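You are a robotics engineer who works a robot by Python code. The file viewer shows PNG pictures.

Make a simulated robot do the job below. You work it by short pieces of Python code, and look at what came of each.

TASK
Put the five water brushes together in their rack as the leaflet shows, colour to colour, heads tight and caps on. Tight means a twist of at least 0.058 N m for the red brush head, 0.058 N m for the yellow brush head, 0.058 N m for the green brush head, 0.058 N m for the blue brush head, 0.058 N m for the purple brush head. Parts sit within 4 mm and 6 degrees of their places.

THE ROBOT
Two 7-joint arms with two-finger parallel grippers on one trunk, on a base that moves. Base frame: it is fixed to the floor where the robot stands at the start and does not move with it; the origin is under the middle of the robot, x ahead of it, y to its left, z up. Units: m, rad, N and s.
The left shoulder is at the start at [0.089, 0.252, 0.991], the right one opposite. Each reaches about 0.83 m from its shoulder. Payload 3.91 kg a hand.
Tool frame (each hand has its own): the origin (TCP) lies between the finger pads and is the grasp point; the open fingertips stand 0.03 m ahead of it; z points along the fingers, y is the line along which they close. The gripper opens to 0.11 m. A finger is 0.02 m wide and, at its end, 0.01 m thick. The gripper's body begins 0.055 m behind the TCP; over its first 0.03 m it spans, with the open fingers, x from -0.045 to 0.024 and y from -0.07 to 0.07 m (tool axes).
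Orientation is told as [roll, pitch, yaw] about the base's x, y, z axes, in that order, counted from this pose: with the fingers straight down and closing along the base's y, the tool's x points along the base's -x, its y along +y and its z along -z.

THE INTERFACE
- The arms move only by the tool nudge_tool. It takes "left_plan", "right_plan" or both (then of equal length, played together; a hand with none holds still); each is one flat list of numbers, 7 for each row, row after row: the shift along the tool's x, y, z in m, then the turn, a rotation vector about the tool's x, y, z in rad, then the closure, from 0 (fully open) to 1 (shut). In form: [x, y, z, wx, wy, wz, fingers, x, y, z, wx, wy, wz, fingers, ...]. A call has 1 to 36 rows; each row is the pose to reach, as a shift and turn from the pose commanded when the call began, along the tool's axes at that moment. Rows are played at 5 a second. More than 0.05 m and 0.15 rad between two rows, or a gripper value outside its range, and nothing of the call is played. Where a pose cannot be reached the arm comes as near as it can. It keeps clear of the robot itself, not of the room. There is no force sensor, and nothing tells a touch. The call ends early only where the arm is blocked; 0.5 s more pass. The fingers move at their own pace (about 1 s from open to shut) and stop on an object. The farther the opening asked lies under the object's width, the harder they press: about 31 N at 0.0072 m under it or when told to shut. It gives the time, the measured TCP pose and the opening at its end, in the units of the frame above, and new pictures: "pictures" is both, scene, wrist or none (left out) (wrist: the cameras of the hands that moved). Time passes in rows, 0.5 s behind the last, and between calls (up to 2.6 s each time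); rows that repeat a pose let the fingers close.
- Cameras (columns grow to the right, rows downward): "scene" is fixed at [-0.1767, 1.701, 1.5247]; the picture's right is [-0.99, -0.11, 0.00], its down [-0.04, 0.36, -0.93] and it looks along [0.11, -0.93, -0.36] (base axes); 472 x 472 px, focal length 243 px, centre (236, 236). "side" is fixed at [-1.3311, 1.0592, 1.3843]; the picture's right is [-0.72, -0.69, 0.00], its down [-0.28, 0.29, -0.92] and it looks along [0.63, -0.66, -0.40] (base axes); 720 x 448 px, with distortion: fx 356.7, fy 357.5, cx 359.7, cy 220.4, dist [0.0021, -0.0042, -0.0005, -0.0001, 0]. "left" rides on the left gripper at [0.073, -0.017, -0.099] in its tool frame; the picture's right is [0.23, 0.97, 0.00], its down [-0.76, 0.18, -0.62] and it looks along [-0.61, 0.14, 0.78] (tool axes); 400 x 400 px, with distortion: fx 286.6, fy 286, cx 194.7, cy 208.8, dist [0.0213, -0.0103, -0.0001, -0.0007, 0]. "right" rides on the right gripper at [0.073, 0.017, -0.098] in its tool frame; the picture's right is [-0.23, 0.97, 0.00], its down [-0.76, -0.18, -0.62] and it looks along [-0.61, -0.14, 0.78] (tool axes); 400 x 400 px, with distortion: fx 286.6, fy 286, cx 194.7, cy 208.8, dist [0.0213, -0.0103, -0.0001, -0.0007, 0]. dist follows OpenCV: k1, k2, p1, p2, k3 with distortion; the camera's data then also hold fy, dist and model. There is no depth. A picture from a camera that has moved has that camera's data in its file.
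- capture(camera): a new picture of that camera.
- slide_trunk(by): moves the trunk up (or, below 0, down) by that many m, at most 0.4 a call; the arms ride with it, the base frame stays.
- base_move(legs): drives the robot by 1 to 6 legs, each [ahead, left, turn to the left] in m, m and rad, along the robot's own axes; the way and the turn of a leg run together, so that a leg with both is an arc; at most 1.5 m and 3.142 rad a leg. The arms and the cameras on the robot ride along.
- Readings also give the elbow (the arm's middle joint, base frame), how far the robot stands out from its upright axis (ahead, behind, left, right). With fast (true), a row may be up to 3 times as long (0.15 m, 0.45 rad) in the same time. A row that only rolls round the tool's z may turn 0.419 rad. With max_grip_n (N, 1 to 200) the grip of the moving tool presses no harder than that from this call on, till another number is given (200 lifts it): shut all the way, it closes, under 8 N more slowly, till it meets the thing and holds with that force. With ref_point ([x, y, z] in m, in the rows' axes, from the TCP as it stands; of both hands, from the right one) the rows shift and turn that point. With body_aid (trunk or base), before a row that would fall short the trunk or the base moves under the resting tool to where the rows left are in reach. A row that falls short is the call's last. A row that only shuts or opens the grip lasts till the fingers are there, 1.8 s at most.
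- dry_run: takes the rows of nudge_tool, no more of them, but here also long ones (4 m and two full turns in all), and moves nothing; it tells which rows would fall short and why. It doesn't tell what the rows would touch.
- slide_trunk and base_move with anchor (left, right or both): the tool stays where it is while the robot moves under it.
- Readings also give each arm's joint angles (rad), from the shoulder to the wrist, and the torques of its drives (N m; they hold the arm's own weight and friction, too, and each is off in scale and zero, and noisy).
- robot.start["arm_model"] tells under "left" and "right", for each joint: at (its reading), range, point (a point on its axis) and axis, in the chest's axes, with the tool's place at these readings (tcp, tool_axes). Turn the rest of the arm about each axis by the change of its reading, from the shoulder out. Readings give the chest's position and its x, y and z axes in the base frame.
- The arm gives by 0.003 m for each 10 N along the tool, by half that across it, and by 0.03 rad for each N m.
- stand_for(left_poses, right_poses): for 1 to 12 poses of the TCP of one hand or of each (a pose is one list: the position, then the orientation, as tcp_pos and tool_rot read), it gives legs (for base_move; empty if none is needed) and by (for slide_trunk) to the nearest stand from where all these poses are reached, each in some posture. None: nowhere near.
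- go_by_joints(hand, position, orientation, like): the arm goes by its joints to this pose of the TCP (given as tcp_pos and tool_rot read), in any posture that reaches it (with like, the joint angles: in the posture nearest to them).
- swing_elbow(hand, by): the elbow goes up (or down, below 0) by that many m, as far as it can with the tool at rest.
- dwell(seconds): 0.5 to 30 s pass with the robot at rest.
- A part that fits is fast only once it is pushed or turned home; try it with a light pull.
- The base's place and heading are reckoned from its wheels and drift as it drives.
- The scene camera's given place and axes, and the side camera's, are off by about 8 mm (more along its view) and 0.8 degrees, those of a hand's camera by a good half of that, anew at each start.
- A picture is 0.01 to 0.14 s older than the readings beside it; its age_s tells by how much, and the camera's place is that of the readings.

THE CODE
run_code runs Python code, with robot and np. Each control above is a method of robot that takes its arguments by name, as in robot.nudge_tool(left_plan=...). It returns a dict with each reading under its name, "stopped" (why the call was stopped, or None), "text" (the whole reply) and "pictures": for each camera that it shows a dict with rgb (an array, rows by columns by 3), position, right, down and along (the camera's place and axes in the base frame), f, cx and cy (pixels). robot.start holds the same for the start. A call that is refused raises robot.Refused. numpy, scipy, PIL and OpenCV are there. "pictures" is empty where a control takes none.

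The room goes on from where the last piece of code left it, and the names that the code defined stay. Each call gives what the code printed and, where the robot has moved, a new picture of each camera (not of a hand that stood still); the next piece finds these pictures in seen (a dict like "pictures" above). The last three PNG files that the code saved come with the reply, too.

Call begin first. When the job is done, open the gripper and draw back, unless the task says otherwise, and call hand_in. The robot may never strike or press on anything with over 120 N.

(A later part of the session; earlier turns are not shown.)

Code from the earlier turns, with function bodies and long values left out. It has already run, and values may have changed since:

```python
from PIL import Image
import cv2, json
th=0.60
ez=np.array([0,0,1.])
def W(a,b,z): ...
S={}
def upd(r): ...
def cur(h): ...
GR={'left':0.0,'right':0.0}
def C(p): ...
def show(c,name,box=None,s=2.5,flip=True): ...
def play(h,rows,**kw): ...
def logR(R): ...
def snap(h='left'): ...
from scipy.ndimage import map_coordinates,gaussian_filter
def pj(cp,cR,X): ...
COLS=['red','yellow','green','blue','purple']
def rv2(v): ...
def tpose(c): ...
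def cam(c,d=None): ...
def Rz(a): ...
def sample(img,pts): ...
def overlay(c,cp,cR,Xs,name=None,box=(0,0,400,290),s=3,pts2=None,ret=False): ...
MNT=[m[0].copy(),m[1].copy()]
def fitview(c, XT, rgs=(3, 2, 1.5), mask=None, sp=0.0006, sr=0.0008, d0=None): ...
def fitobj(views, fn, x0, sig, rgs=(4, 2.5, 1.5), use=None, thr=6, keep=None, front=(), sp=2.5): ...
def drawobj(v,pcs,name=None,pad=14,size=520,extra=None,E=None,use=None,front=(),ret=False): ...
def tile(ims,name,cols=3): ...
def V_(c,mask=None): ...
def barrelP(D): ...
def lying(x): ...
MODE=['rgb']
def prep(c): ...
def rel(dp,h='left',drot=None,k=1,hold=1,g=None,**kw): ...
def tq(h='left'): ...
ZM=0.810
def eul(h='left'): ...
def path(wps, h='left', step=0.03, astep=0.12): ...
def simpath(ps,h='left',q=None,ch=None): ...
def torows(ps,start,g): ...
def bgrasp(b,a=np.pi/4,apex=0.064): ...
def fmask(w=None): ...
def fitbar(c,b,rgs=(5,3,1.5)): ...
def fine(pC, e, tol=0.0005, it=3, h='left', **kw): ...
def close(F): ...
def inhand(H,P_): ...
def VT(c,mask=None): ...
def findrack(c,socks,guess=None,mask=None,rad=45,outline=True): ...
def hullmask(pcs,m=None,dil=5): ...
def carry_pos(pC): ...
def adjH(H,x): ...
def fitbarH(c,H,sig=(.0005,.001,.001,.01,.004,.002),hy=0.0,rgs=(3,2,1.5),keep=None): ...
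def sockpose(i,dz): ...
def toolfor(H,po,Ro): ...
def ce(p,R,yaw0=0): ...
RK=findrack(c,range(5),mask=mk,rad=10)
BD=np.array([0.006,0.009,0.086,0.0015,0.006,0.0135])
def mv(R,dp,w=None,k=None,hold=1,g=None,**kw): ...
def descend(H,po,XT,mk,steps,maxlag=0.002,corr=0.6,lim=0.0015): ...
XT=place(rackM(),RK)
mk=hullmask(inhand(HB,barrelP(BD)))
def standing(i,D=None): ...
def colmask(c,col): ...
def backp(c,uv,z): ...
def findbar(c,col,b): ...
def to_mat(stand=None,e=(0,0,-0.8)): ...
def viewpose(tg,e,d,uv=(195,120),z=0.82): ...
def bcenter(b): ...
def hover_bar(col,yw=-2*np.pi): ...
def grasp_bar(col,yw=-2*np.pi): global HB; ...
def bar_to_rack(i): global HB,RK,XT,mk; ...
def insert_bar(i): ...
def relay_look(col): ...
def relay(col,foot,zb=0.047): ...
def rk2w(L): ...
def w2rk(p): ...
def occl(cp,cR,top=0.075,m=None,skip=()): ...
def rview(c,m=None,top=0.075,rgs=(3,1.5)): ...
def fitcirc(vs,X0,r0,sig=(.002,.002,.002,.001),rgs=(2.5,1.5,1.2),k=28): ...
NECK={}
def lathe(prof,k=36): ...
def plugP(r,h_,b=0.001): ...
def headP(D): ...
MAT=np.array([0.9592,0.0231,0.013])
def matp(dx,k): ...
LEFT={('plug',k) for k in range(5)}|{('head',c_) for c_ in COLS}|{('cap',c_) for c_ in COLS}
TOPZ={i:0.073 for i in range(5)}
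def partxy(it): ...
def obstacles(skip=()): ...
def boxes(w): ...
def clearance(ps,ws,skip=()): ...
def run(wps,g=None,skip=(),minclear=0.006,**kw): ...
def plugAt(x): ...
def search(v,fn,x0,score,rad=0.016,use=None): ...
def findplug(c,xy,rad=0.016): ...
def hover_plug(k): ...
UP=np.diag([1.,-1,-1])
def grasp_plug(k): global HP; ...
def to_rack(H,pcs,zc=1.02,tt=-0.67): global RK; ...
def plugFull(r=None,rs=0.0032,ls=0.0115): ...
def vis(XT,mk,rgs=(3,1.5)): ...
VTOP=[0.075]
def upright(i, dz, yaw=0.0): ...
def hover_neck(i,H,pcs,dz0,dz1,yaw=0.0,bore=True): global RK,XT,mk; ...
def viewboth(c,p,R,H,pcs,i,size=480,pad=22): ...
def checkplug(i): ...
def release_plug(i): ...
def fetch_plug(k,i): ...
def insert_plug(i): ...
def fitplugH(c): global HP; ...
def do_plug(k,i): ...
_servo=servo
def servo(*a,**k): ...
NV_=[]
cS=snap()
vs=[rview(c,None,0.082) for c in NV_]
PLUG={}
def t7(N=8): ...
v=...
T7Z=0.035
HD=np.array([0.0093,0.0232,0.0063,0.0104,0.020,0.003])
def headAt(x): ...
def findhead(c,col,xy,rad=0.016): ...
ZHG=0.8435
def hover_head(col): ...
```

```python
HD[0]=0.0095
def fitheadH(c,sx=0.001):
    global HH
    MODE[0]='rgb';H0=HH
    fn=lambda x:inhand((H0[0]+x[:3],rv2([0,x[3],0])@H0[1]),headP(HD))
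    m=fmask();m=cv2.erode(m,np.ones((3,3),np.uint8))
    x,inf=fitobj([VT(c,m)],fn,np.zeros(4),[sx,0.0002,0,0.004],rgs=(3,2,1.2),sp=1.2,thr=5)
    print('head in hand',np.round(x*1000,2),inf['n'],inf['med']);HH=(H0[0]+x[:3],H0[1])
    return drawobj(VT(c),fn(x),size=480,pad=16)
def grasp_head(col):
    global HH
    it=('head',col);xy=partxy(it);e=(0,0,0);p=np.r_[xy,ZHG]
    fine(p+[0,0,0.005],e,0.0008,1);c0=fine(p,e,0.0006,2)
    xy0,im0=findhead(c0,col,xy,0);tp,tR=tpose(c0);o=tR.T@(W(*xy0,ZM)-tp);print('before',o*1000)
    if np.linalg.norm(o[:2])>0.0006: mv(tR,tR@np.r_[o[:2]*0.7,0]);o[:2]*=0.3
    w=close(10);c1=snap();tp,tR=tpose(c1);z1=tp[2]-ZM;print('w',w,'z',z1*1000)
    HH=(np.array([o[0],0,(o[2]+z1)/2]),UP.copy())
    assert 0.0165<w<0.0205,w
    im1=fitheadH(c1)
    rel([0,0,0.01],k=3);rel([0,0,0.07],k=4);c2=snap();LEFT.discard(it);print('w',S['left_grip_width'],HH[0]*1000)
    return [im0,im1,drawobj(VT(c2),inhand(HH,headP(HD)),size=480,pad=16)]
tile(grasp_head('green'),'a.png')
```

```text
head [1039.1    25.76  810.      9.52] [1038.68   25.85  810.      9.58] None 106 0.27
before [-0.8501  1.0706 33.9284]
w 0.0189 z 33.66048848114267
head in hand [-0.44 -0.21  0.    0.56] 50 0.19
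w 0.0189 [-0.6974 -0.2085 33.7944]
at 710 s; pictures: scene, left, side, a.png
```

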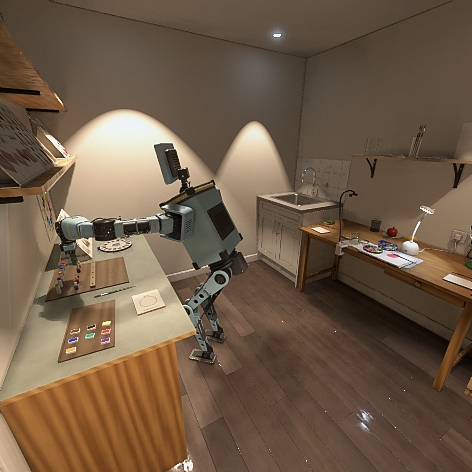

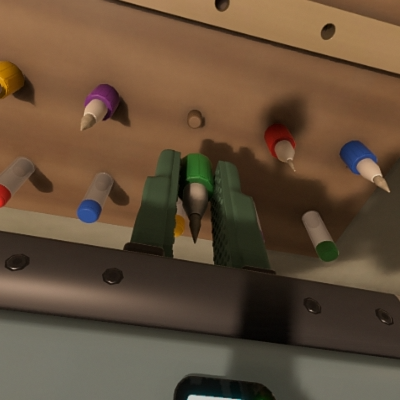

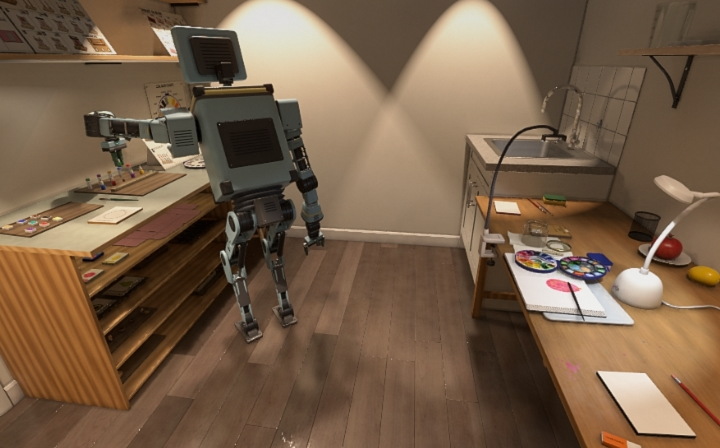

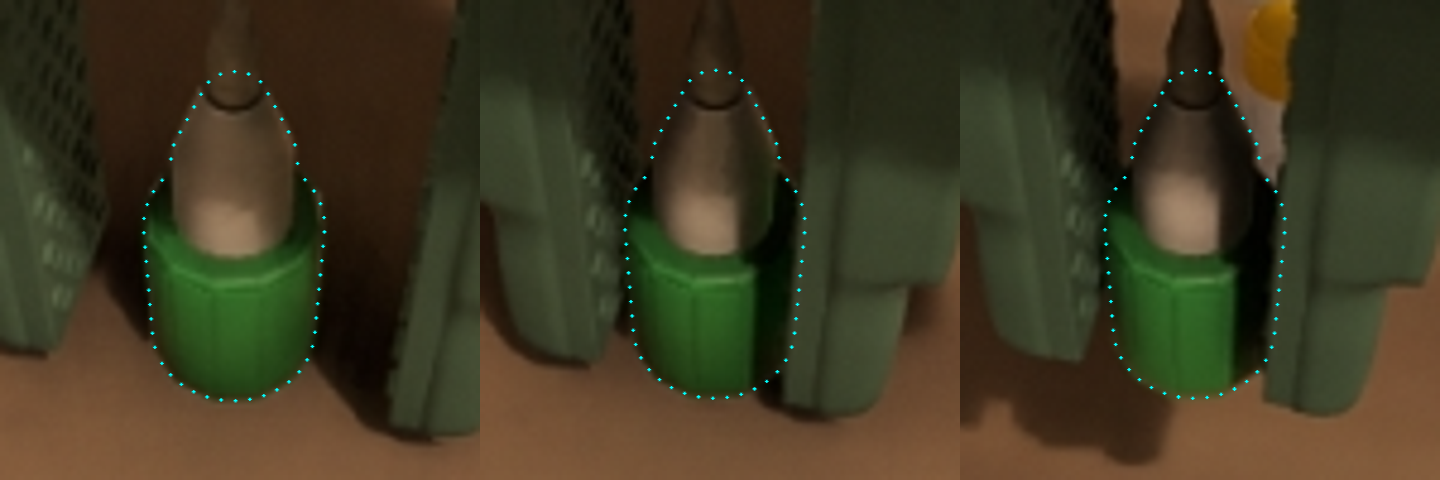

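```python
c=to_rack(HH,headP(HD),zc=1.03)
i=2;hover_neck(i,HH,headP(HD),0.04,0.0115,bore=False)
c=snap();im=fitheadH(c,0.0005)
c,p,R=servo(HH,*upright(i,0.0105),XT,mk,tol=0.0003,gain=0.4,it=10,quiet=True);im0=viewboth(c,p,R,HH,headP(HD),i)
po=upright(i,0)[0]
c,p,R,lag=descend(HH,po,XT,mk,[0.002]*13,maxlag=0.0015,corr=0.35)
tile([im,im0,viewboth(c,p,R,HH,headP(HD),i)],'a.png')
```

```text
base [ 0.1863 -0.4515 -0.788 ] 
dots ['red', 'yellow', 'green', 'blue', 'purple'] [ 0.7561 -0.671   0.8401  0.0017]
rack [ 0.7566 -0.6708  0.8394 -0.0001] 140 0.14
dots ['red', 'green', 'blue', 'purple'] [ 0.7573 -0.6714  0.8394  0.    ]
rack [ 0.7573 -0.6713  0.8397 -0.0002] 126 0.1
  servo 1 [-0.28  0.33  0.63] [ 0.6 -0.4  0.4] (120, 0.12)
head in hand [0.06 0.15 0.   1.5 ] 59 0.37
  servo 0 [-0.23  0.18 -0.37] [ 0.6 -0.4  0.4] (120, 0.13)
  at [ 0.24 -0.26  8.8 ] lag -0.1 [17.2  -0.88  7.74 -0.2  -0.05  0.11] (120, 0.13)
  at [-1.01  0.33  6.63] lag -0.2 [17.32 -0.02  7.47  0.06 -0.12  0.11] (120, 0.13)
  at [ 0.16 -1.15  5.15] lag 0.3 [17.34 -1.33  8.01 -0.28 -0.07  0.12] (120, 0.09)
  at [-0.42  0.32  2.96] lag 0.1 [17.47 -0.02  7.47  0.   -0.11  0.1 ] (120, 0.1)
  at [ 0.64 -0.14  0.76] lag -0.1 [17.33 -1.35  7.57 -0.11 -0.11  0.13] (119, 0.1)
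  at [ 0.45 -0.31  0.36] lag 1.5 [16.27 -1.25  7.01 -0.6  -0.13  0.16] (118, 0.11)
  at [ 0.81  0.23 -3.43] lag -0.3 [17.21 -0.51  7.91  0.57 -0.07  0.16] (119, 0.1)
  at [-0.92 -0.26 -5.82] lag -0.7 [17.5  -0.47  7.61  0.04 -0.11  0.11] (115, 0.1)
  at [-1.    0.16 -7.5 ] lag -0.4 [17.16 -0.69  8.14 -0.43 -0.19  0.14] (115, 0.14)
  at [ 0.   -0.24 -8.23] lag 0.9 [16.1  -1.59  7.19 -0.66 -0.14  0.12] (114, 0.13)
  at [-0.03 -0.4  -8.38] lag 2.7 [14.58 -0.92  5.96  0.05 -0.14  0.23] (114, 0.13)
at 727 s; pictures: scene, right, left, side, a.png
```

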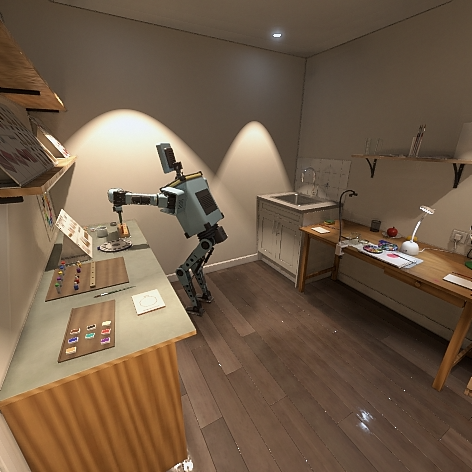

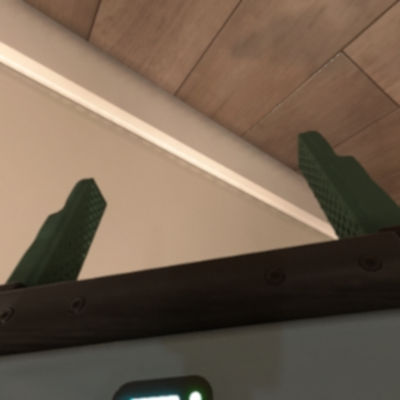

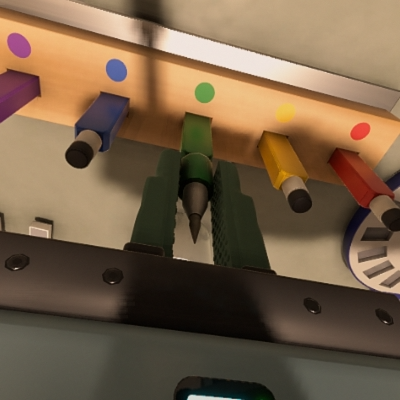

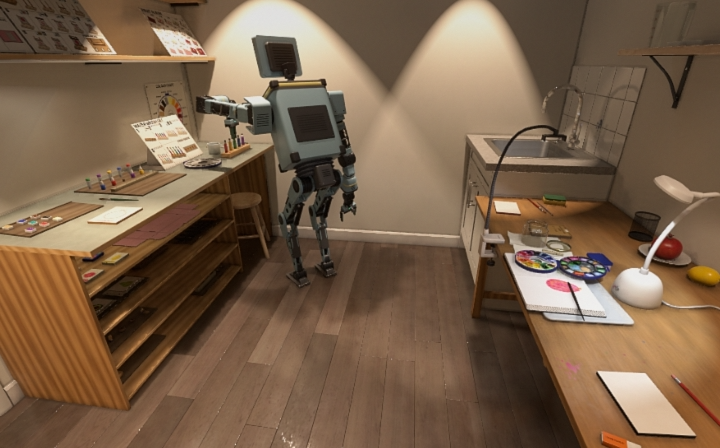

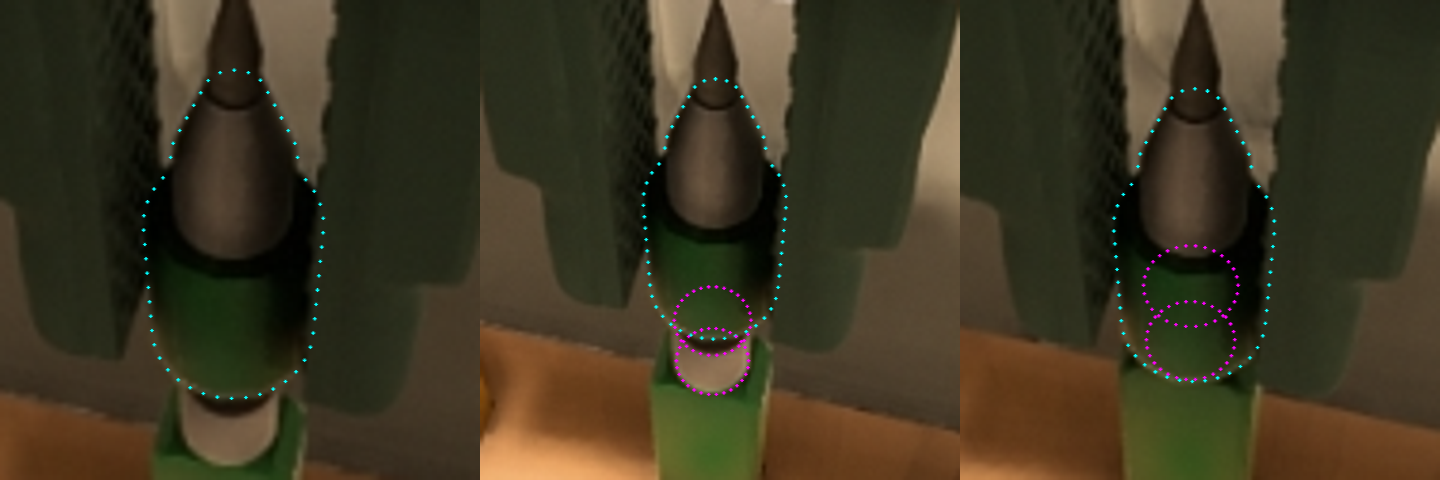

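```python
SC=dict(lag=lag+0.0003,ang=0.0)
def visr():
    global XT
    MODE[0]='rgb';c=snap();m=hullmask(inhand(HH,headP(HD)));p,R,d,q_=fitview(c,XT,(2.5,1.5),occl(*cam(c),VTOP[0],m),sp=0.0004);return c,p,R,q_
def turn(i,a,want=0.0008,N=3,pitch=0.0,corr=0.3,pre=None,**kw):
    c,p,R,q_=pre or visr();po=upright(i,0)[0];f0=p+R@HH[0]
    er=po-f0;er[2]=0;er*=corr if np.linalg.norm(er)>0.0004 else 0
    dz=want-SC['lag']+pitch*a/(2*np.pi);d=R.T@(er-ez*dz)
    tilt=np.cross(R[:,2],-ez);wt=R.T@tilt*(0.5 if np.linalg.norm(tilt)>0.004 else 0)
    k=max(1,int(np.ceil(abs(a)/0.12)));rows=[];o=HH[0]
    for j in range(1,k+1):
        Rj=rv2(wt*j/k)@Rz(a*j/k);rows.append(list(o-Rj@o+d*j/k)+list(logR(Rj))+[1.0])
    play('left',rows+[rows[-1]],**kw);T=[S['left_joint torques'][6]];w=S['left_grip_width']
    if N>1:T+=list(t7(N-1))
    c,p,R,q_=visr();f1=p+R@HH[0];SC['lag']+=dz-(f0[2]-f1[2]);SC['ang']+=a;tw=T7Z-np.mean(T)
    print('ang %.2f'%SC['ang'],'at',np.round(C(f1-po)*1000,2),'lag %.1f'%(SC['lag']*1000),'twist %.3f'%tw,'w',w,'q7',S['left_joint angles'][6],'t1',S['left_joint torques'][0],q_)
    return (c,p,R,q_),tw,(f1-po)[2]
pre,tw,z=turn(2,0.0,max_grip_n=6);ims=[]
for k in range(8):
    pre,tw,z=turn(2,0.5,pre=pre,pitch=0.002)
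    if k%2==1: ims.append(viewboth(*pre[:3],HH,headP(HD),2,size=400,pad=30))
    if tw>0.06:break
tile(ims,'a.png',4)
```

```text
ang 0.00 at [-0.09 -0.36 -8.09] lag 1.0 twist -0.002 w 0.0189 q7 1.618 t1 17.51 (115, 0.14)
ang 0.50 at [ 0.17  0.04 -8.58] lag 0.5 twist 0.018 w 0.0192 q7 1.114 t1 16.33 (116, 0.12)
ang 1.00 at [ 0.11 -0.27 -8.32] lag 1.2 twist 0.012 w 0.0192 q7 0.62 t1 16.46 (93, 0.1)
ang 1.50 at [ 0.13  0.4  -8.92] lag 0.4 twist -0.008 w 0.0192 q7 0.117 t1 16.06 (49, 0.13)
ang 2.00 at [ 0.69  0.28 -8.77] lag 1.1 twist 0.025 w 0.0192 q7 -0.382 t1 16.29 (51, 0.11)
ang 2.50 at [ 0.18 -0.21 -9.2 ] lag 0.5 twist 0.032 w 0.0192 q7 -0.885 t1 16.22 (35, 1.15)
ang 3.00 at [-0.26 -0.1  -9.07] lag 1.1 twist 0.015 w 0.0192 q7 -1.377 t1 17.46 (49, 0.23)
ang 3.50 at [-0.32 -0.09 -9.57] lag 0.5 twist -0.022 w 0.0192 q7 -1.876 t1 16.43 (59, 0.22)
ang 4.00 at [-0.56 -0.1  -9.95] lag 0.6 twist 0.005 w 0.0192 q7 -2.381 t1 16.47 (43, 0.54)
at 748 s; pictures: scene, left, side, a.png
```

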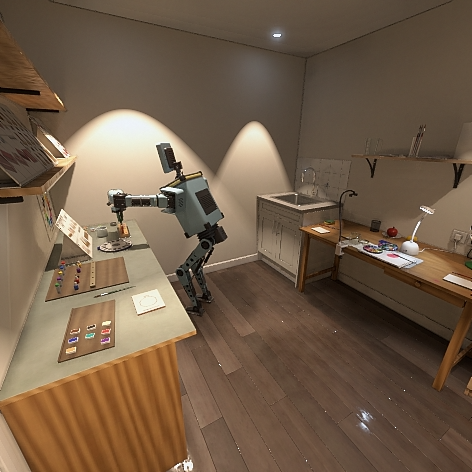

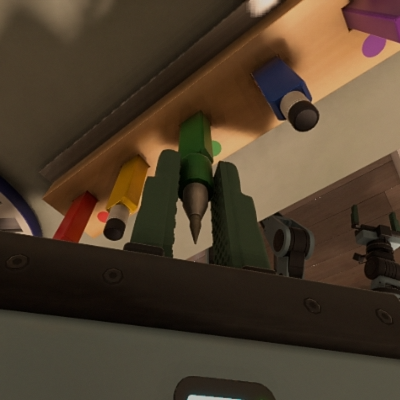

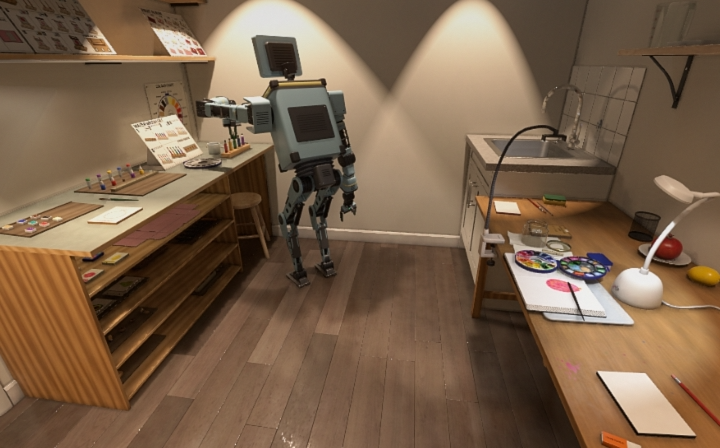

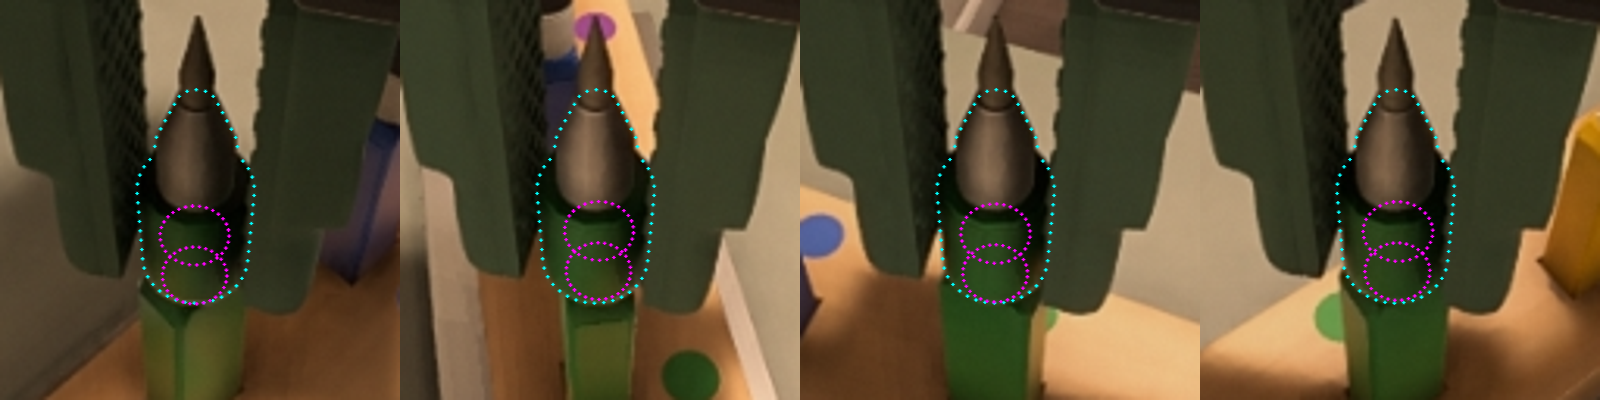

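```python
def regrip(i,zhead,F=6,q7=2.7):
    global HH
    c,p,R,q_=visr();mv(R,ez*max(SC['lag'],0)*0.8)
    play('left',[[0,0,0,0,0,0,1-0.031/0.11]]*2)
    e=eul();p0=C(cur('left')[0]);a=q7-S['left_joint angles'][6]
    # pure roll, kept in one call or two
    k=int(np.ceil(abs(a)/0.3))
    for part in np.array_split(np.arange(1,k+1),2):
        play('left',[[0,0,0,0,0,-a/k*(j+1),GR['left']] for j in range(len(part))])
    e=eul();HH=(np.array([0,0,0.0335]),UP.copy())
    c,p,R=_servo(HH,*upright(i,zhead,e[2]),XT,hullmask(inhand(HH,headP(HD))),tol=0.0005,gain=0.5,it=4,ztol=0.0008,quiet=True)
    w=close(F);c,p,R,q_=visr();HH=(np.array([0,0,p[2]-upright(i,zhead)[0][2]]),UP.copy())
    im=fitheadH(c,0.0007);SC['lag']=0.0;print('regripped w',w,HH[0]*1000);return im
pre,tw,z=turn(2,0.4,pre=pre,pitch=0.0025)
ims=[regrip(2,z)];pre=None
for k in range(11):
    pre,tw,z=turn(2,0.5,pre=pre,pitch=0.0025,want=0.0005)
    if k%4==3: ims.append(viewboth(*pre[:3],HH,headP(HD),2,size=400,pad=30))
    if tw>0.05:break
ims.append(viewboth(*pre[:3],HH,headP(HD),2,size=400,pad=30));tile(ims,'a.png',4)
```

```text
ang 4.40 at [ -0.34   0.11 -10.16] lag 0.7 twist 0.028 w 0.0192 q7 -2.782 t1 16.45 (37, 0.54)
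  servo 1 [ 0.32 -0.3   0.21] [-5.4  0.4 -2.1] (48, 0.15)
head in hand [ 0.22 -0.07  0.    1.43] 62 0.36
regripped w 0.0192 [ 0.217  -0.0703 33.2776]
ang 4.90 at [ -0.45   0.19 -10.69] lag 0.2 twist 0.018 w 0.0192 q7 2.199 t1 16.4 (94, 0.19)
ang 5.40 at [ -0.36   0.14 -10.22] lag 1.2 twist 0.018 w 0.0192 q7 1.702 t1 16.33 (115, 0.15)
ang 5.90 at [ -0.44   0.39 -10.28] lag 0.6 twist -0.005 w 0.0192 q7 1.197 t1 16.73 (113, 0.13)
ang 6.40 at [  0.04   0.27 -10.06] lag 0.9 twist -0.032 w 0.0192 q7 0.703 t1 17.64 (94, 0.11)
ang 6.90 at [  0.19   0.44 -10.02] lag 0.7 twist -0.015 w 0.0192 q7 0.201 t1 17.51 (59, 0.11)
ang 7.40 at [  0.05   0.31 -10.62] lag 0.1 twist 0.005 w 0.0192 q7 -0.295 t1 17.48 (52, 0.16)
ang 7.90 at [ -0.32   1.52 -10.86] lag 0.5 twist 0.005 w 0.0192 q7 -0.794 t1 17.15 (31, 0.88)
ang 8.40 at [  0.67   0.52 -10.58] lag 1.0 twist 0.018 w 0.0192 q7 -1.293 t1 16.69 (44, 0.4)
ang 8.90 at [ -0.02   0.52 -10.76] lag 0.5 twist -0.018 w 0.0192 q7 -1.792 t1 17.7 (58, 0.47)
ang 9.40 at [  0.03   0.52 -10.82] lag 0.6 twist 0.015 w 0.0192 q7 -2.297 t1 16.58 (39, 0.71)
ang 9.90 at [ -0.05  -0.87 -11.03] lag 0.5 twist -0.005 w 0.0192 q7 -2.798 t1 17.6 (35, 0.66)
at 785 s; pictures: scene, left, side, a.png
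```

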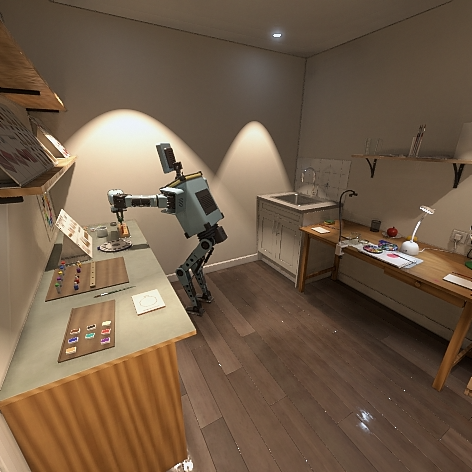

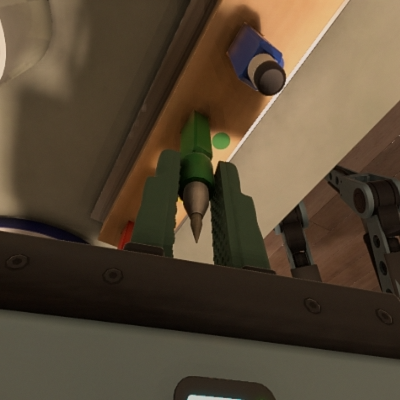

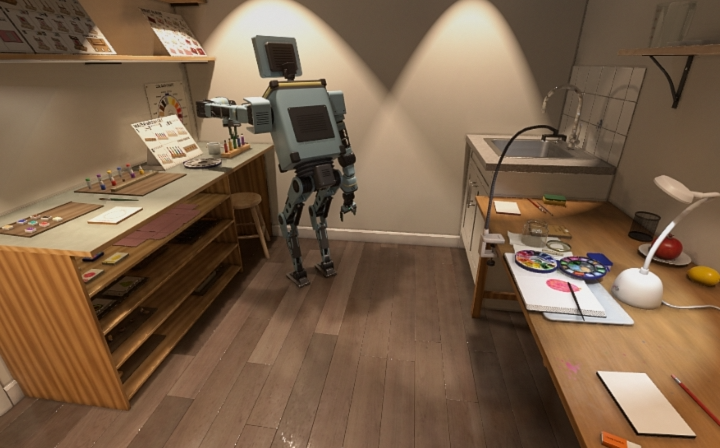

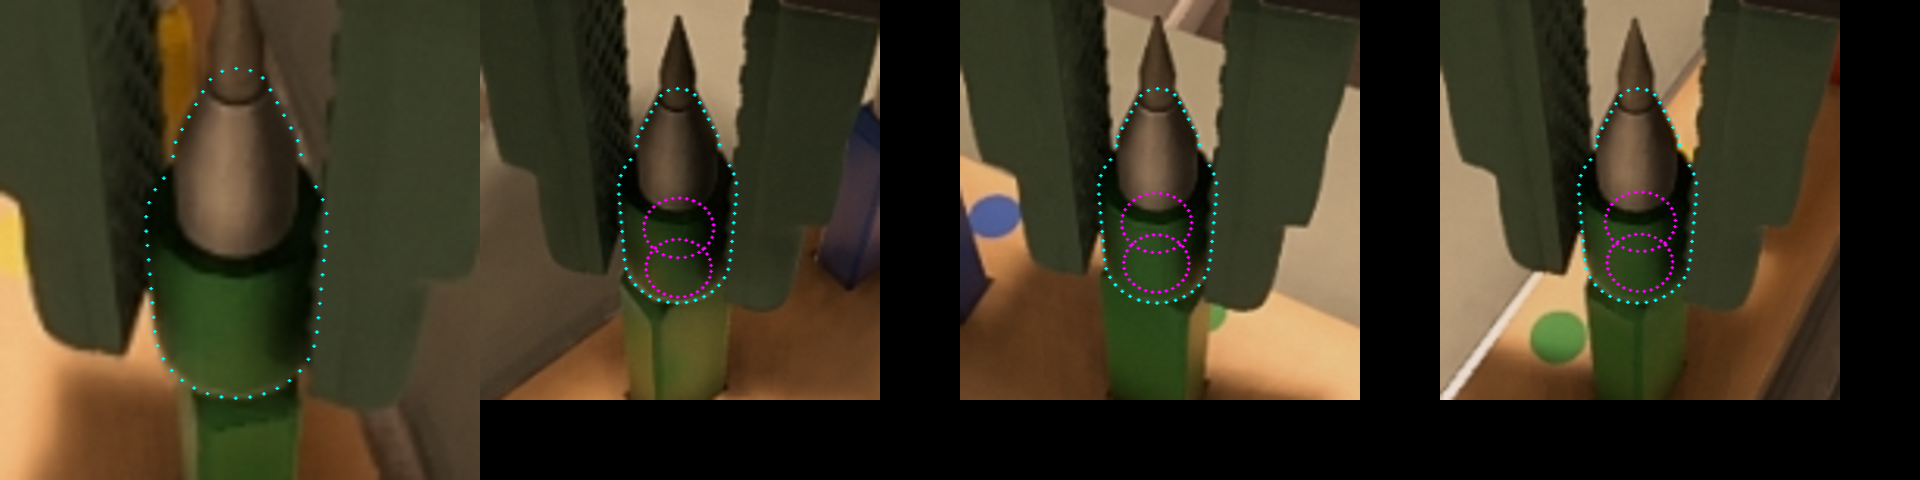

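```python
def unwind(q7):
    a=q7-S['left_joint angles'][6];k=int(np.ceil(abs(a)/0.3))
    if k<1:return
    for part in np.array_split(np.arange(1,k+1),2):
        if len(part): play('left',[[0,0,0,0,0,-a/k*(j+1),GR['left']] for j in range(len(part))])
def sideview(i,zt=0.93,back=0.075):
    p0=C(cur('left')[0]);tt=C(rk2w(NECK[i]))
    run([((p0[0],p0[1],max(p0[2],1.025)),None,0.015)],skip=[('bar',i)])
    run([((tt[0]-0.09,tt[1],1.025),(0,0,0)),((tt[0]-0.11,tt[1],0.99),(0,-0.8,0)),((tt[0]-back,tt[1]-0.004,zt),(0,-0.8,0))],g=1-0.06/0.11)
    return snap()
def assy(i,x,withhead=True):
    # x: barrel dx,dy, tilt x, tilt y, yaw, head base height over the neck top
    Rr=Rz(th+RK[3]);R=Rr@rv2([x[2],x[3],0])@Rz(x[4]);o=rk2w([x[0],(2-i)*0.06+x[1],-0.028]);D=BD.copy();D[2]=0.0868
    P_=barrelP(D)[:1]+[V+[0,0,0.1003+x[5]] for V in headP(HD)]
    return [V@R.T+o for V in P_]
def measure(i,c,z0=-0.011):
    v=rview(c,None,VTOP[0]);MODE[0]='rgb'
    x,inf=fitobj([v],lambda x:assy(i,x),[0,0,0,0,0,z0],[.0004,.0008,.02,.004,.001,.002],rgs=(3,2,1.3),sp=1.5,keep=lambda X,x:X[:,2]>RK[2]+0.002)
    print('assy',np.round(x*1000,2),inf['n'],inf['med'],c['vq']);return x,drawobj(v,assy(i,x),size=800,pad=10)
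play('left',[[0,0,0,0,0,0,1-0.031/0.11]]*2);TOPZ[2]=0.125
unwind(1.6);c=sideview(2);x,im=measure(2,c)
uv=pj(*cam(c),rk2w(NECK[2]+[0,0,-0.005]))[0].astype(int)
im2=overlay(c,*cam(c),[],box=(uv[0]-40,uv[1]-40,uv[0]+40,uv[1]+40),s=10);tile([im,im2],'a.png')
```

```text
assy [ -0.03   0.85   7.29   0.02  -0.   -10.45] 187 0.22 (120, 0.09)
at 794 s; pictures: scene, left, side, a.png
```

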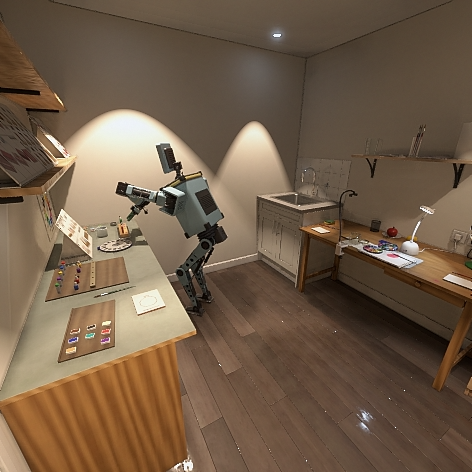

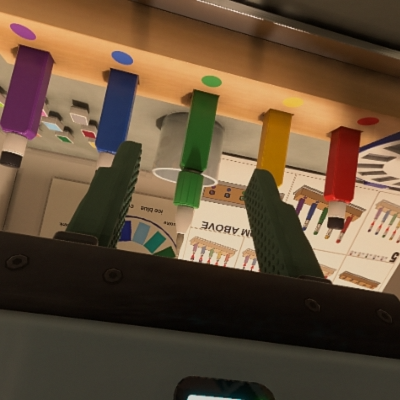

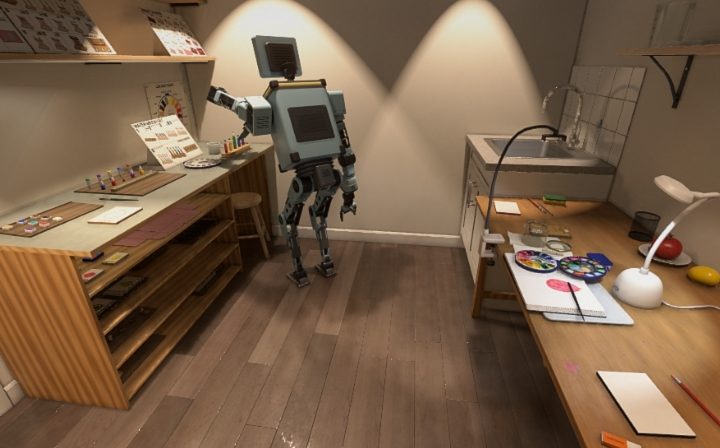

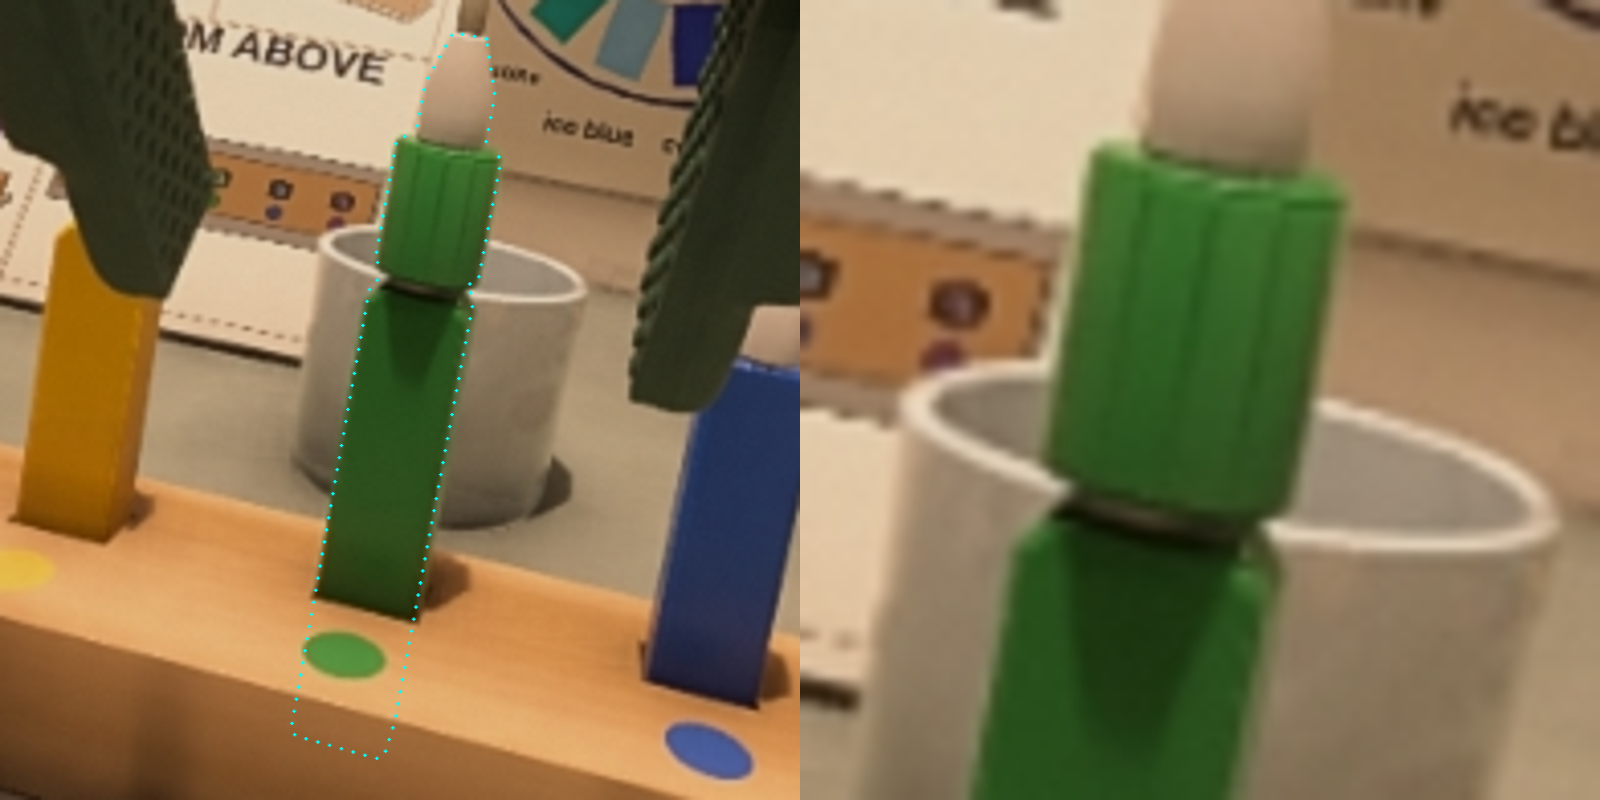

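```python
def over_head(i,zhead,q7=2.7,F=6):
    global HH
    tt=C(rk2w(NECK[i]));p0=C(cur('left')[0]);e=eul()
    if abs(e[1])>0.1: run([((p0[0]-0.035,p0[1],0.99),e),((tt[0]-0.09,tt[1],1.025),(0,0,0))])
    run([((tt[0],tt[1],1.025),(0,0,eul()[2]))],g=1-0.036/0.11)
    HH=(np.array([0,0,0.0335]),UP.copy());e=eul()
    pC,e=ce(*toolfor(HH,*upright(i,zhead,e[2])),e[2])
    fine(pC+[0,0,0.075],e,0.001,1);run([(pC+[0,0,0.003],e,0.012)],skip=[('bar',i)])
    SC['lag']=0
    return regrip(i,zhead,F,q7)
def turn2(i,a,dz=0.0,N=3,pitch=0.0015,corr=0.25,pre=None,quiet=False,**kw):
    c,p,R,q_=pre or visr();po=upright(i,0)[0];f0=p+R@HH[0]
    er=po-f0;er[2]=0;er*=corr if (np.linalg.norm(er)>0.0005 and q_[1]<0.25) else 0
    dzz=dz+pitch*a/(2*np.pi);d=R.T@(er-ez*dzz)
    tilt=np.cross(R[:,2],-ez);wt=R.T@tilt*(0.4 if np.linalg.norm(tilt)>0.005 else 0)
    k=max(1,int(np.ceil(abs(a)/0.12)));rows=[];o=HH[0]
    for j in range(1,k+1):
        Rj=rv2(wt*j/k)@Rz(a*j/k);rows.append(list(o-Rj@o+d*j/k)+list(logR(Rj))+[1.0])
    play('left',rows+[rows[-1]],**kw);T=[S['left_joint torques'][6]];w=S['left_grip_width'];t1=[S['left_joint torques'][0]]
    for j in range(N-1): upd(robot.dwell(seconds=0.5));T.append(S['left_joint torques'][6]);t1.append(S['left_joint torques'][0])
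    c,p,R,q_=visr();f1=p+R@HH[0];SC['ang']+=a;tw=T7Z-np.mean(T)
    if not quiet: print('ang %.2f'%SC['ang'],'at',np.round(C(f1-po)*1000,1),'twist %.3f'%tw,'w',w,'q7',S['left_joint angles'][6],'t1 %.1f'%np.mean(t1),q_)
    return (c,p,R,q_),tw,(f1-po)[2]
def stroke(i,step=0.69,thr=0.05,dz=0.0008):
    pre=None
    while S['left_joint angles'][6]-step>-2.9:
        pre,tw,z=turn2(i,step,dz=dz,pre=pre);dz=0
        if tw>thr:
            tw=T7Z-t7(6).mean();print('  check twist %.3f'%tw)
            if tw>thr*0.8: return True,z,pre
    return False,z,pre
im=over_head(2,-0.0105)
done,z,pre=stroke(2);ims=[im,viewboth(*pre[:3],HH,headP(HD),2,pad=30)]
if not done:
    SC['lag']=0.0008;regrip(2,-0.0118);done,z,pre=stroke(2);ims.append(viewboth(*pre[:3],HH,headP(HD),2,pad=30))
tile(ims,'a.png')
```

```text
servo [-0.47  0.53  1.08] [-1.1  5.  -0.2] (48, 0.15)
head in hand [ 0.14 -0.08  0.    1.31] 63 0.33
regripped w 0.019 [ 0.1391 -0.0819 32.9345]
ang 10.59 at [ -0.3  -0.2 -10.4] twist -0.005 w 0.019 q7 2.023 t1 17.5 (93, 0.13)
ang 11.28 at [ -0.4   0.2 -10.7] twist -0.008 w 0.019 q7 1.33 t1 17.6 (112, 0.11)
ang 11.97 at [ -0.7   0.6 -11. ] twist 0.008 w 0.019 q7 0.644 t1 16.2 (92, 0.14)
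ang 12.66 at [ -0.1   0.8 -10.6] twist -0.032 w 0.019 q7 -0.049 t1 17.5 (48, 0.17)
ang 13.35 at [  0.2   1.7 -10.4] twist -0.055 w 0.019 q7 -0.737 t1 16.2 (34, 0.56)
ang 14.04 at [  0.5   0.4 -11.3] twist 0.028 w 0.019 q7 -1.429 t1 16.3 (53, 0.26)
ang 14.73 at [  0.3   0.2 -11.6] twist 0.005 w 0.019 q7 -2.117 t1 16.2 (47, 0.3)
ang 15.42 at [ -1.6   0.8 -11.1] twist 0.022 w 0.019 q7 -2.806 t1 16.0 (30, 0.19)
  servo 2 [-0.08  0.29  0.75] [-0.1 -3.5 -2.1] (49, 0.15)
head in hand [ 0.37 -0.07  0.    0.4 ] 64 0.3
regripped w 0.0192 [ 0.3748 -0.0726 32.784 ]
ang 16.11 at [ -0.7  -0.5 -11.8] twist 0.012 w 0.0192 q7 2.0 t1 16.4 (92, 0.09)
ang 16.80 at [ -0.3  -0.1 -12. ] twist 0.028 w 0.0192 q7 1.309 t1 16.3 (112, 0.12)
ang 17.49 at [ -0.3   0.3 -12.2] twist 0.018 w 0.0192 q7 0.625 t1 16.1 (92, 0.1)
ang 18.18 at [  0.1   0.2 -11.8] twist 0.015 w 0.0192 q7 -0.066 t1 16.2 (52, 0.19)
ang 18.87 at [  0.   -0.4 -12.7] twist -0.008 w 0.0192 q7 -0.756 t1 16.4 (33, 0.24)
ang 19.56 at [  0.2   0.7 -12.8] twist 0.058 w 0.0186 q7 -1.438 t1 17.6 (53, 0.37)
  check twist 0.032
ang 20.25 at [  0.6   0.2 -13.5] twist 0.022 w 0.0193 q7 -2.133 t1 17.6 (44, 0.29)
ang 20.94 at [ -0.2   1.3 -13.3] twist 0.065 w 0.0192 q7 -2.826 t1 17.8 (34, 0.85)
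  check twist 0.030
at 864 s; pictures: scene, left, side, a.png
```

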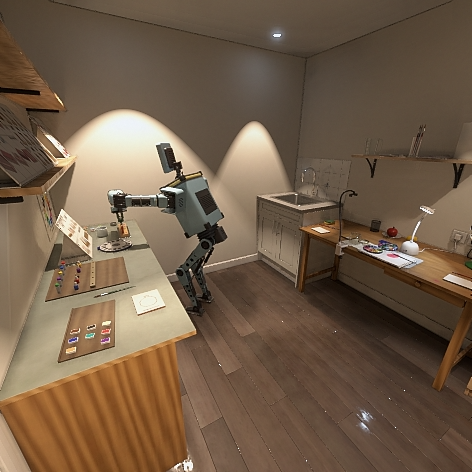

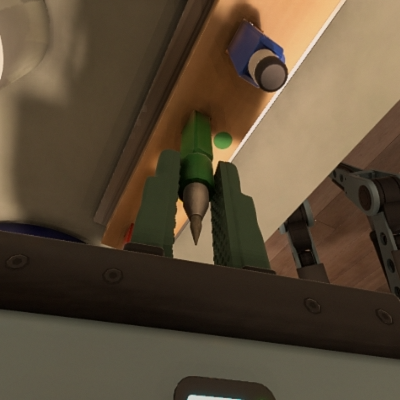

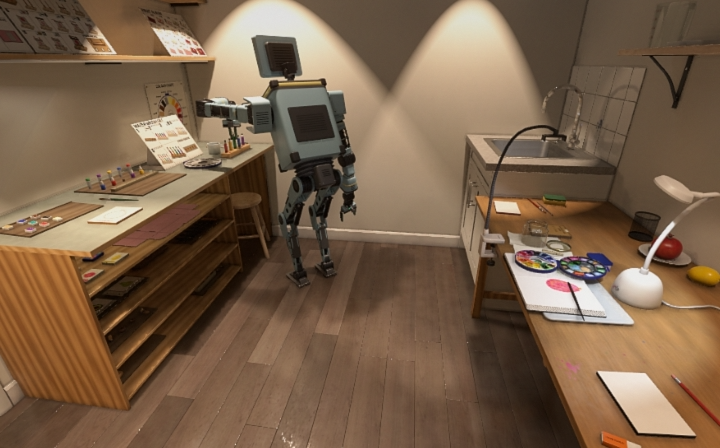

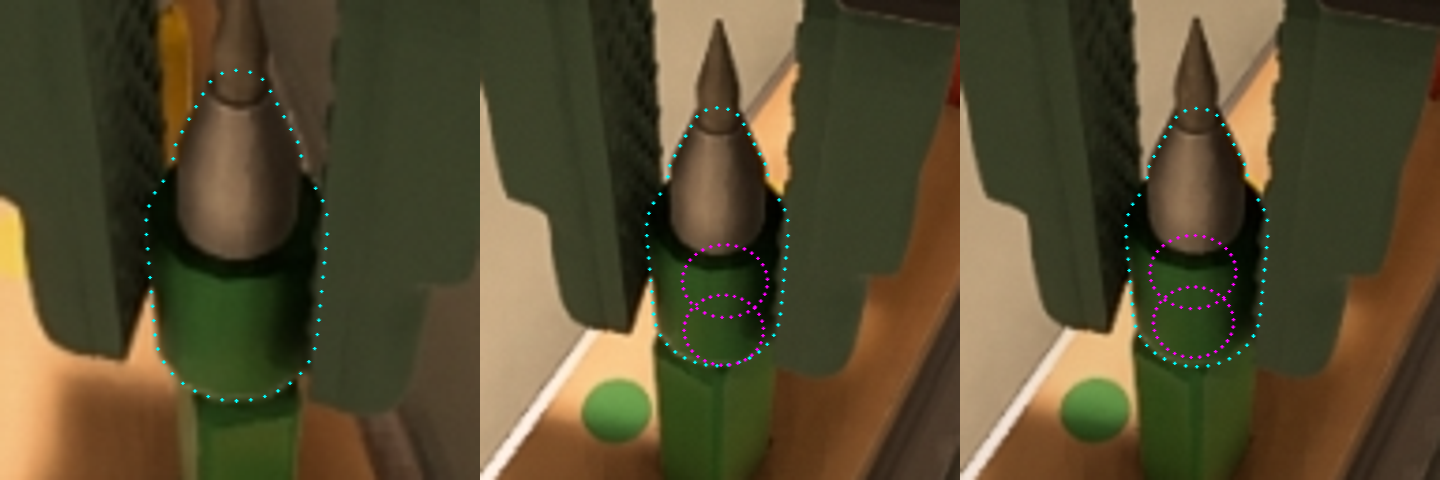

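```python
SC['lag']=0.0003;im=regrip(2,-0.0128,F=12,q7=2.0)
print('base',np.round(T7Z-t7(8).mean(),3))
def tstep(a,N=8):
    o=HH[0];Rj=Rz(a);row=list(o-Rj@o)+[0,0,a,1.0]
    play('left',[row]);T=[S['left_joint torques'][6]]+list(t7(N-1));SC['ang']+=a
    tw=T7Z-np.array(T);print('  +%.2f'%a,'twist %.3f'%tw.mean(),np.round(tw,2),'w',S['left_grip_width'],'q7',S['left_joint angles'][6]);return tw.mean()
for k in range(8):
    tw=tstep(0.06)
    if tw>0.085:break
c,p,R,q_=visr();tile([im,viewboth(c,p,R,HH,headP(HD),2,pad=45,size=700)],'a.png')
```

```text
servo 1 [ 0.42 -0.08 -0.28] [2.5 0.4 0.6] (93, 0.09)
head in hand [-0.66  0.18  0.   -0.6 ] 50 0.22
regripped w 0.0186 [-0.6568  0.185  33.8224]
base -0.001
  +0.06 twist 0.041 [ 0.12  0.02  0.06  0.06 -0.    0.01  0.06  0.02] w 0.0186 q7 1.936
  +0.06 twist 0.059 [0.08 0.05 0.05 0.05 0.06 0.06 0.06 0.06] w 0.0186 q7 1.873
  +0.06 twist 0.050 [ 0.12  0.12  0.04  0.05  0.06 -0.02  0.04  0.01] w 0.0186 q7 1.81
  +0.06 twist 0.053 [0.1  0.04 0.06 0.08 0.02 0.04 0.06 0.05] w 0.0186 q7 1.749
  +0.06 twist 0.054 [0.12 0.08 0.01 0.05 0.04 0.04 0.05 0.06] w 0.0186 q7 1.693
  +0.06 twist 0.055 [0.11 0.11 0.08 0.05 0.02 0.02 0.06 0.02] w 0.0186 q7 1.634
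  +0.06 twist 0.040 [ 0.11  0.05  0.04  0.05 -0.02  0.02  0.08  0.01] w 0.0186 q7 1.574
  +0.06 twist 0.055 [ 0.14  0.06  0.02  0.06  0.08  0.04  0.08 -0.  ] w 0.0186 q7 1.517
at 909 s; pictures: scene, left, side, a.png
```

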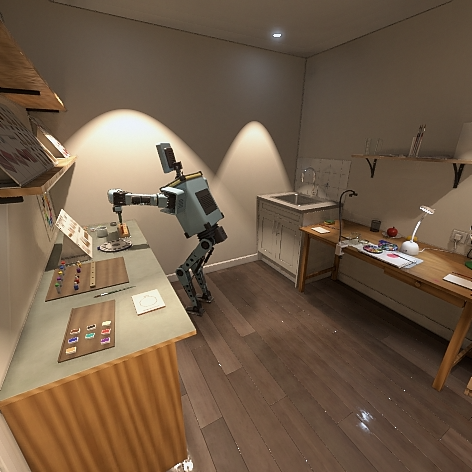

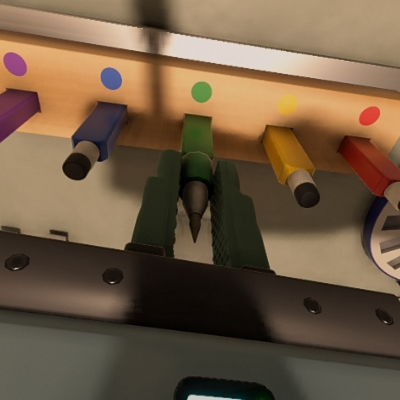

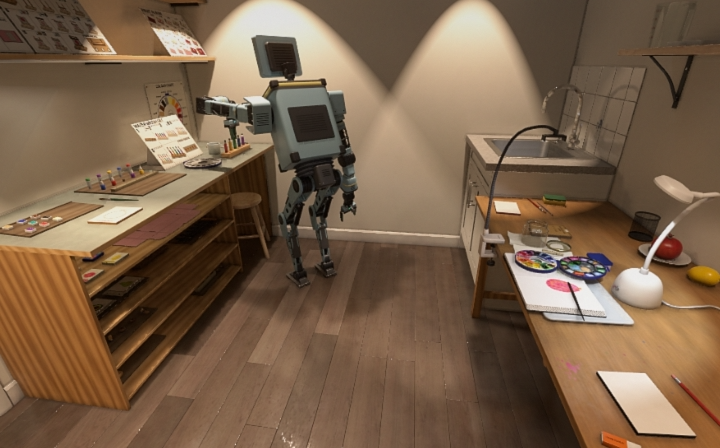

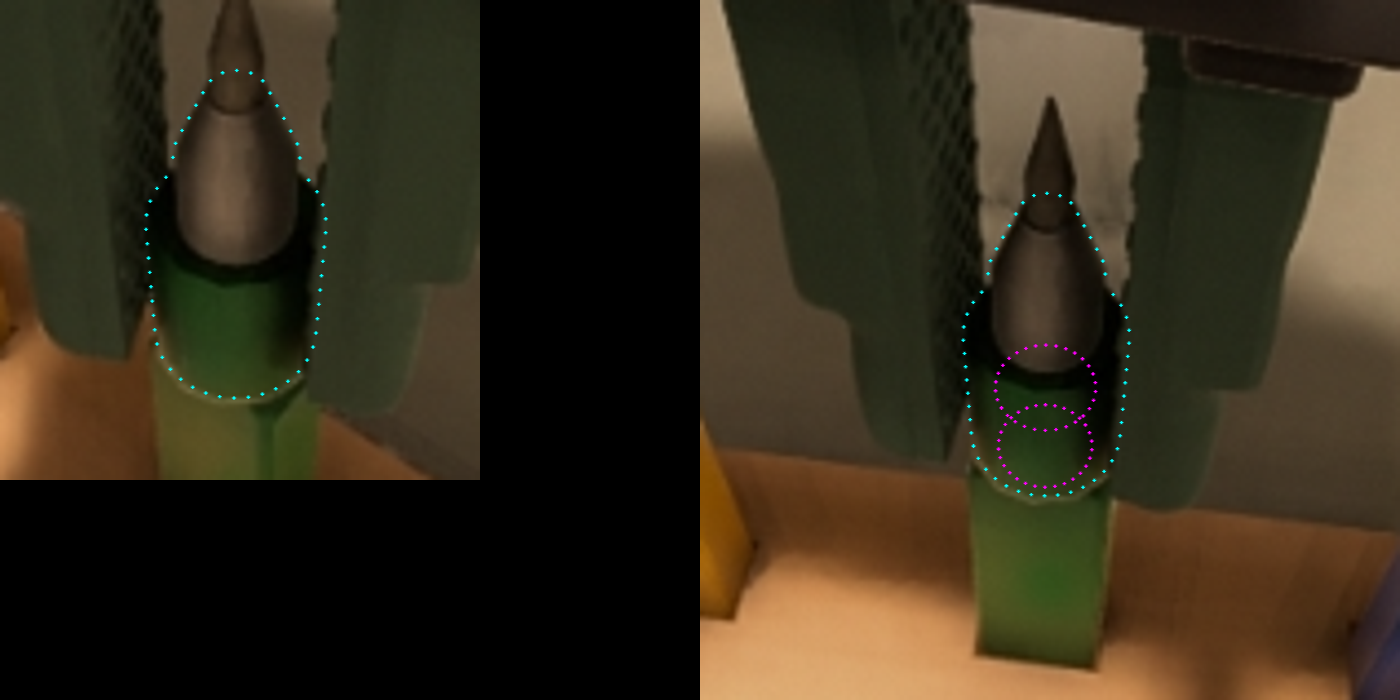

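```python
def avgsnap(N=6):
    cs=[snap() for k in range(N)];c=dict(cs[0]);c['f32']=np.mean([x['rgb'].astype(float) for x in cs],0);return c
def unwrap(c,H,z0=0.003,z1=0.030,A=np.radians(np.arange(-70,70.1,0.5))):
    Z=np.linspace(z1,z0,110);img=c['f32'] if 'f32' in c else c['rgb'].astype(float)
    L=np.stack(np.broadcast_arrays(0.0094*np.cos(A)[None],0.0094*np.sin(A)[None],Z[:,None]),-1).reshape(-1,3)
    uv=pj(MNT[0],MNT[1],L@H[1].T+H[0]).reshape(len(Z),len(A),2);return sample(img,uv)
def enh(u):
    g=np.log(u.sum(-1)+3);g=g-gaussian_filter(g,(0,14));return np.clip(128+g*700,0,255).astype(np.uint8)
cA=avgsnap();print(np.abs(cA['f32']-cA['rgb']).mean())
tstep(0.15,3);cB=avgsnap()
out=[]
for c in(cA,cB):
    u=unwrap(c,HH);out.append(np.concatenate([np.clip(u*3,0,255).astype(np.uint8),np.repeat(enh(u)[...,None],3,2)],1))
Image.fromarray(np.concatenate(out,0)).resize((562*2,220*2+0),Image.BICUBIC).save('a.png')
tile([Image.fromarray(np.clip(c['f32'][140:215,165:235]*3,0,255).astype(np.uint8)).rotate(180).resize((630,675),Image.BICUBIC) for c in(cA,cB)],'b.png')
```

```text
9.669705555555556
  +0.15 twist 0.118 [0.12 0.12 0.11] w 0.0186 q7 1.361
at 910 s; pictures: scene, left, side, a.png, b.png
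```

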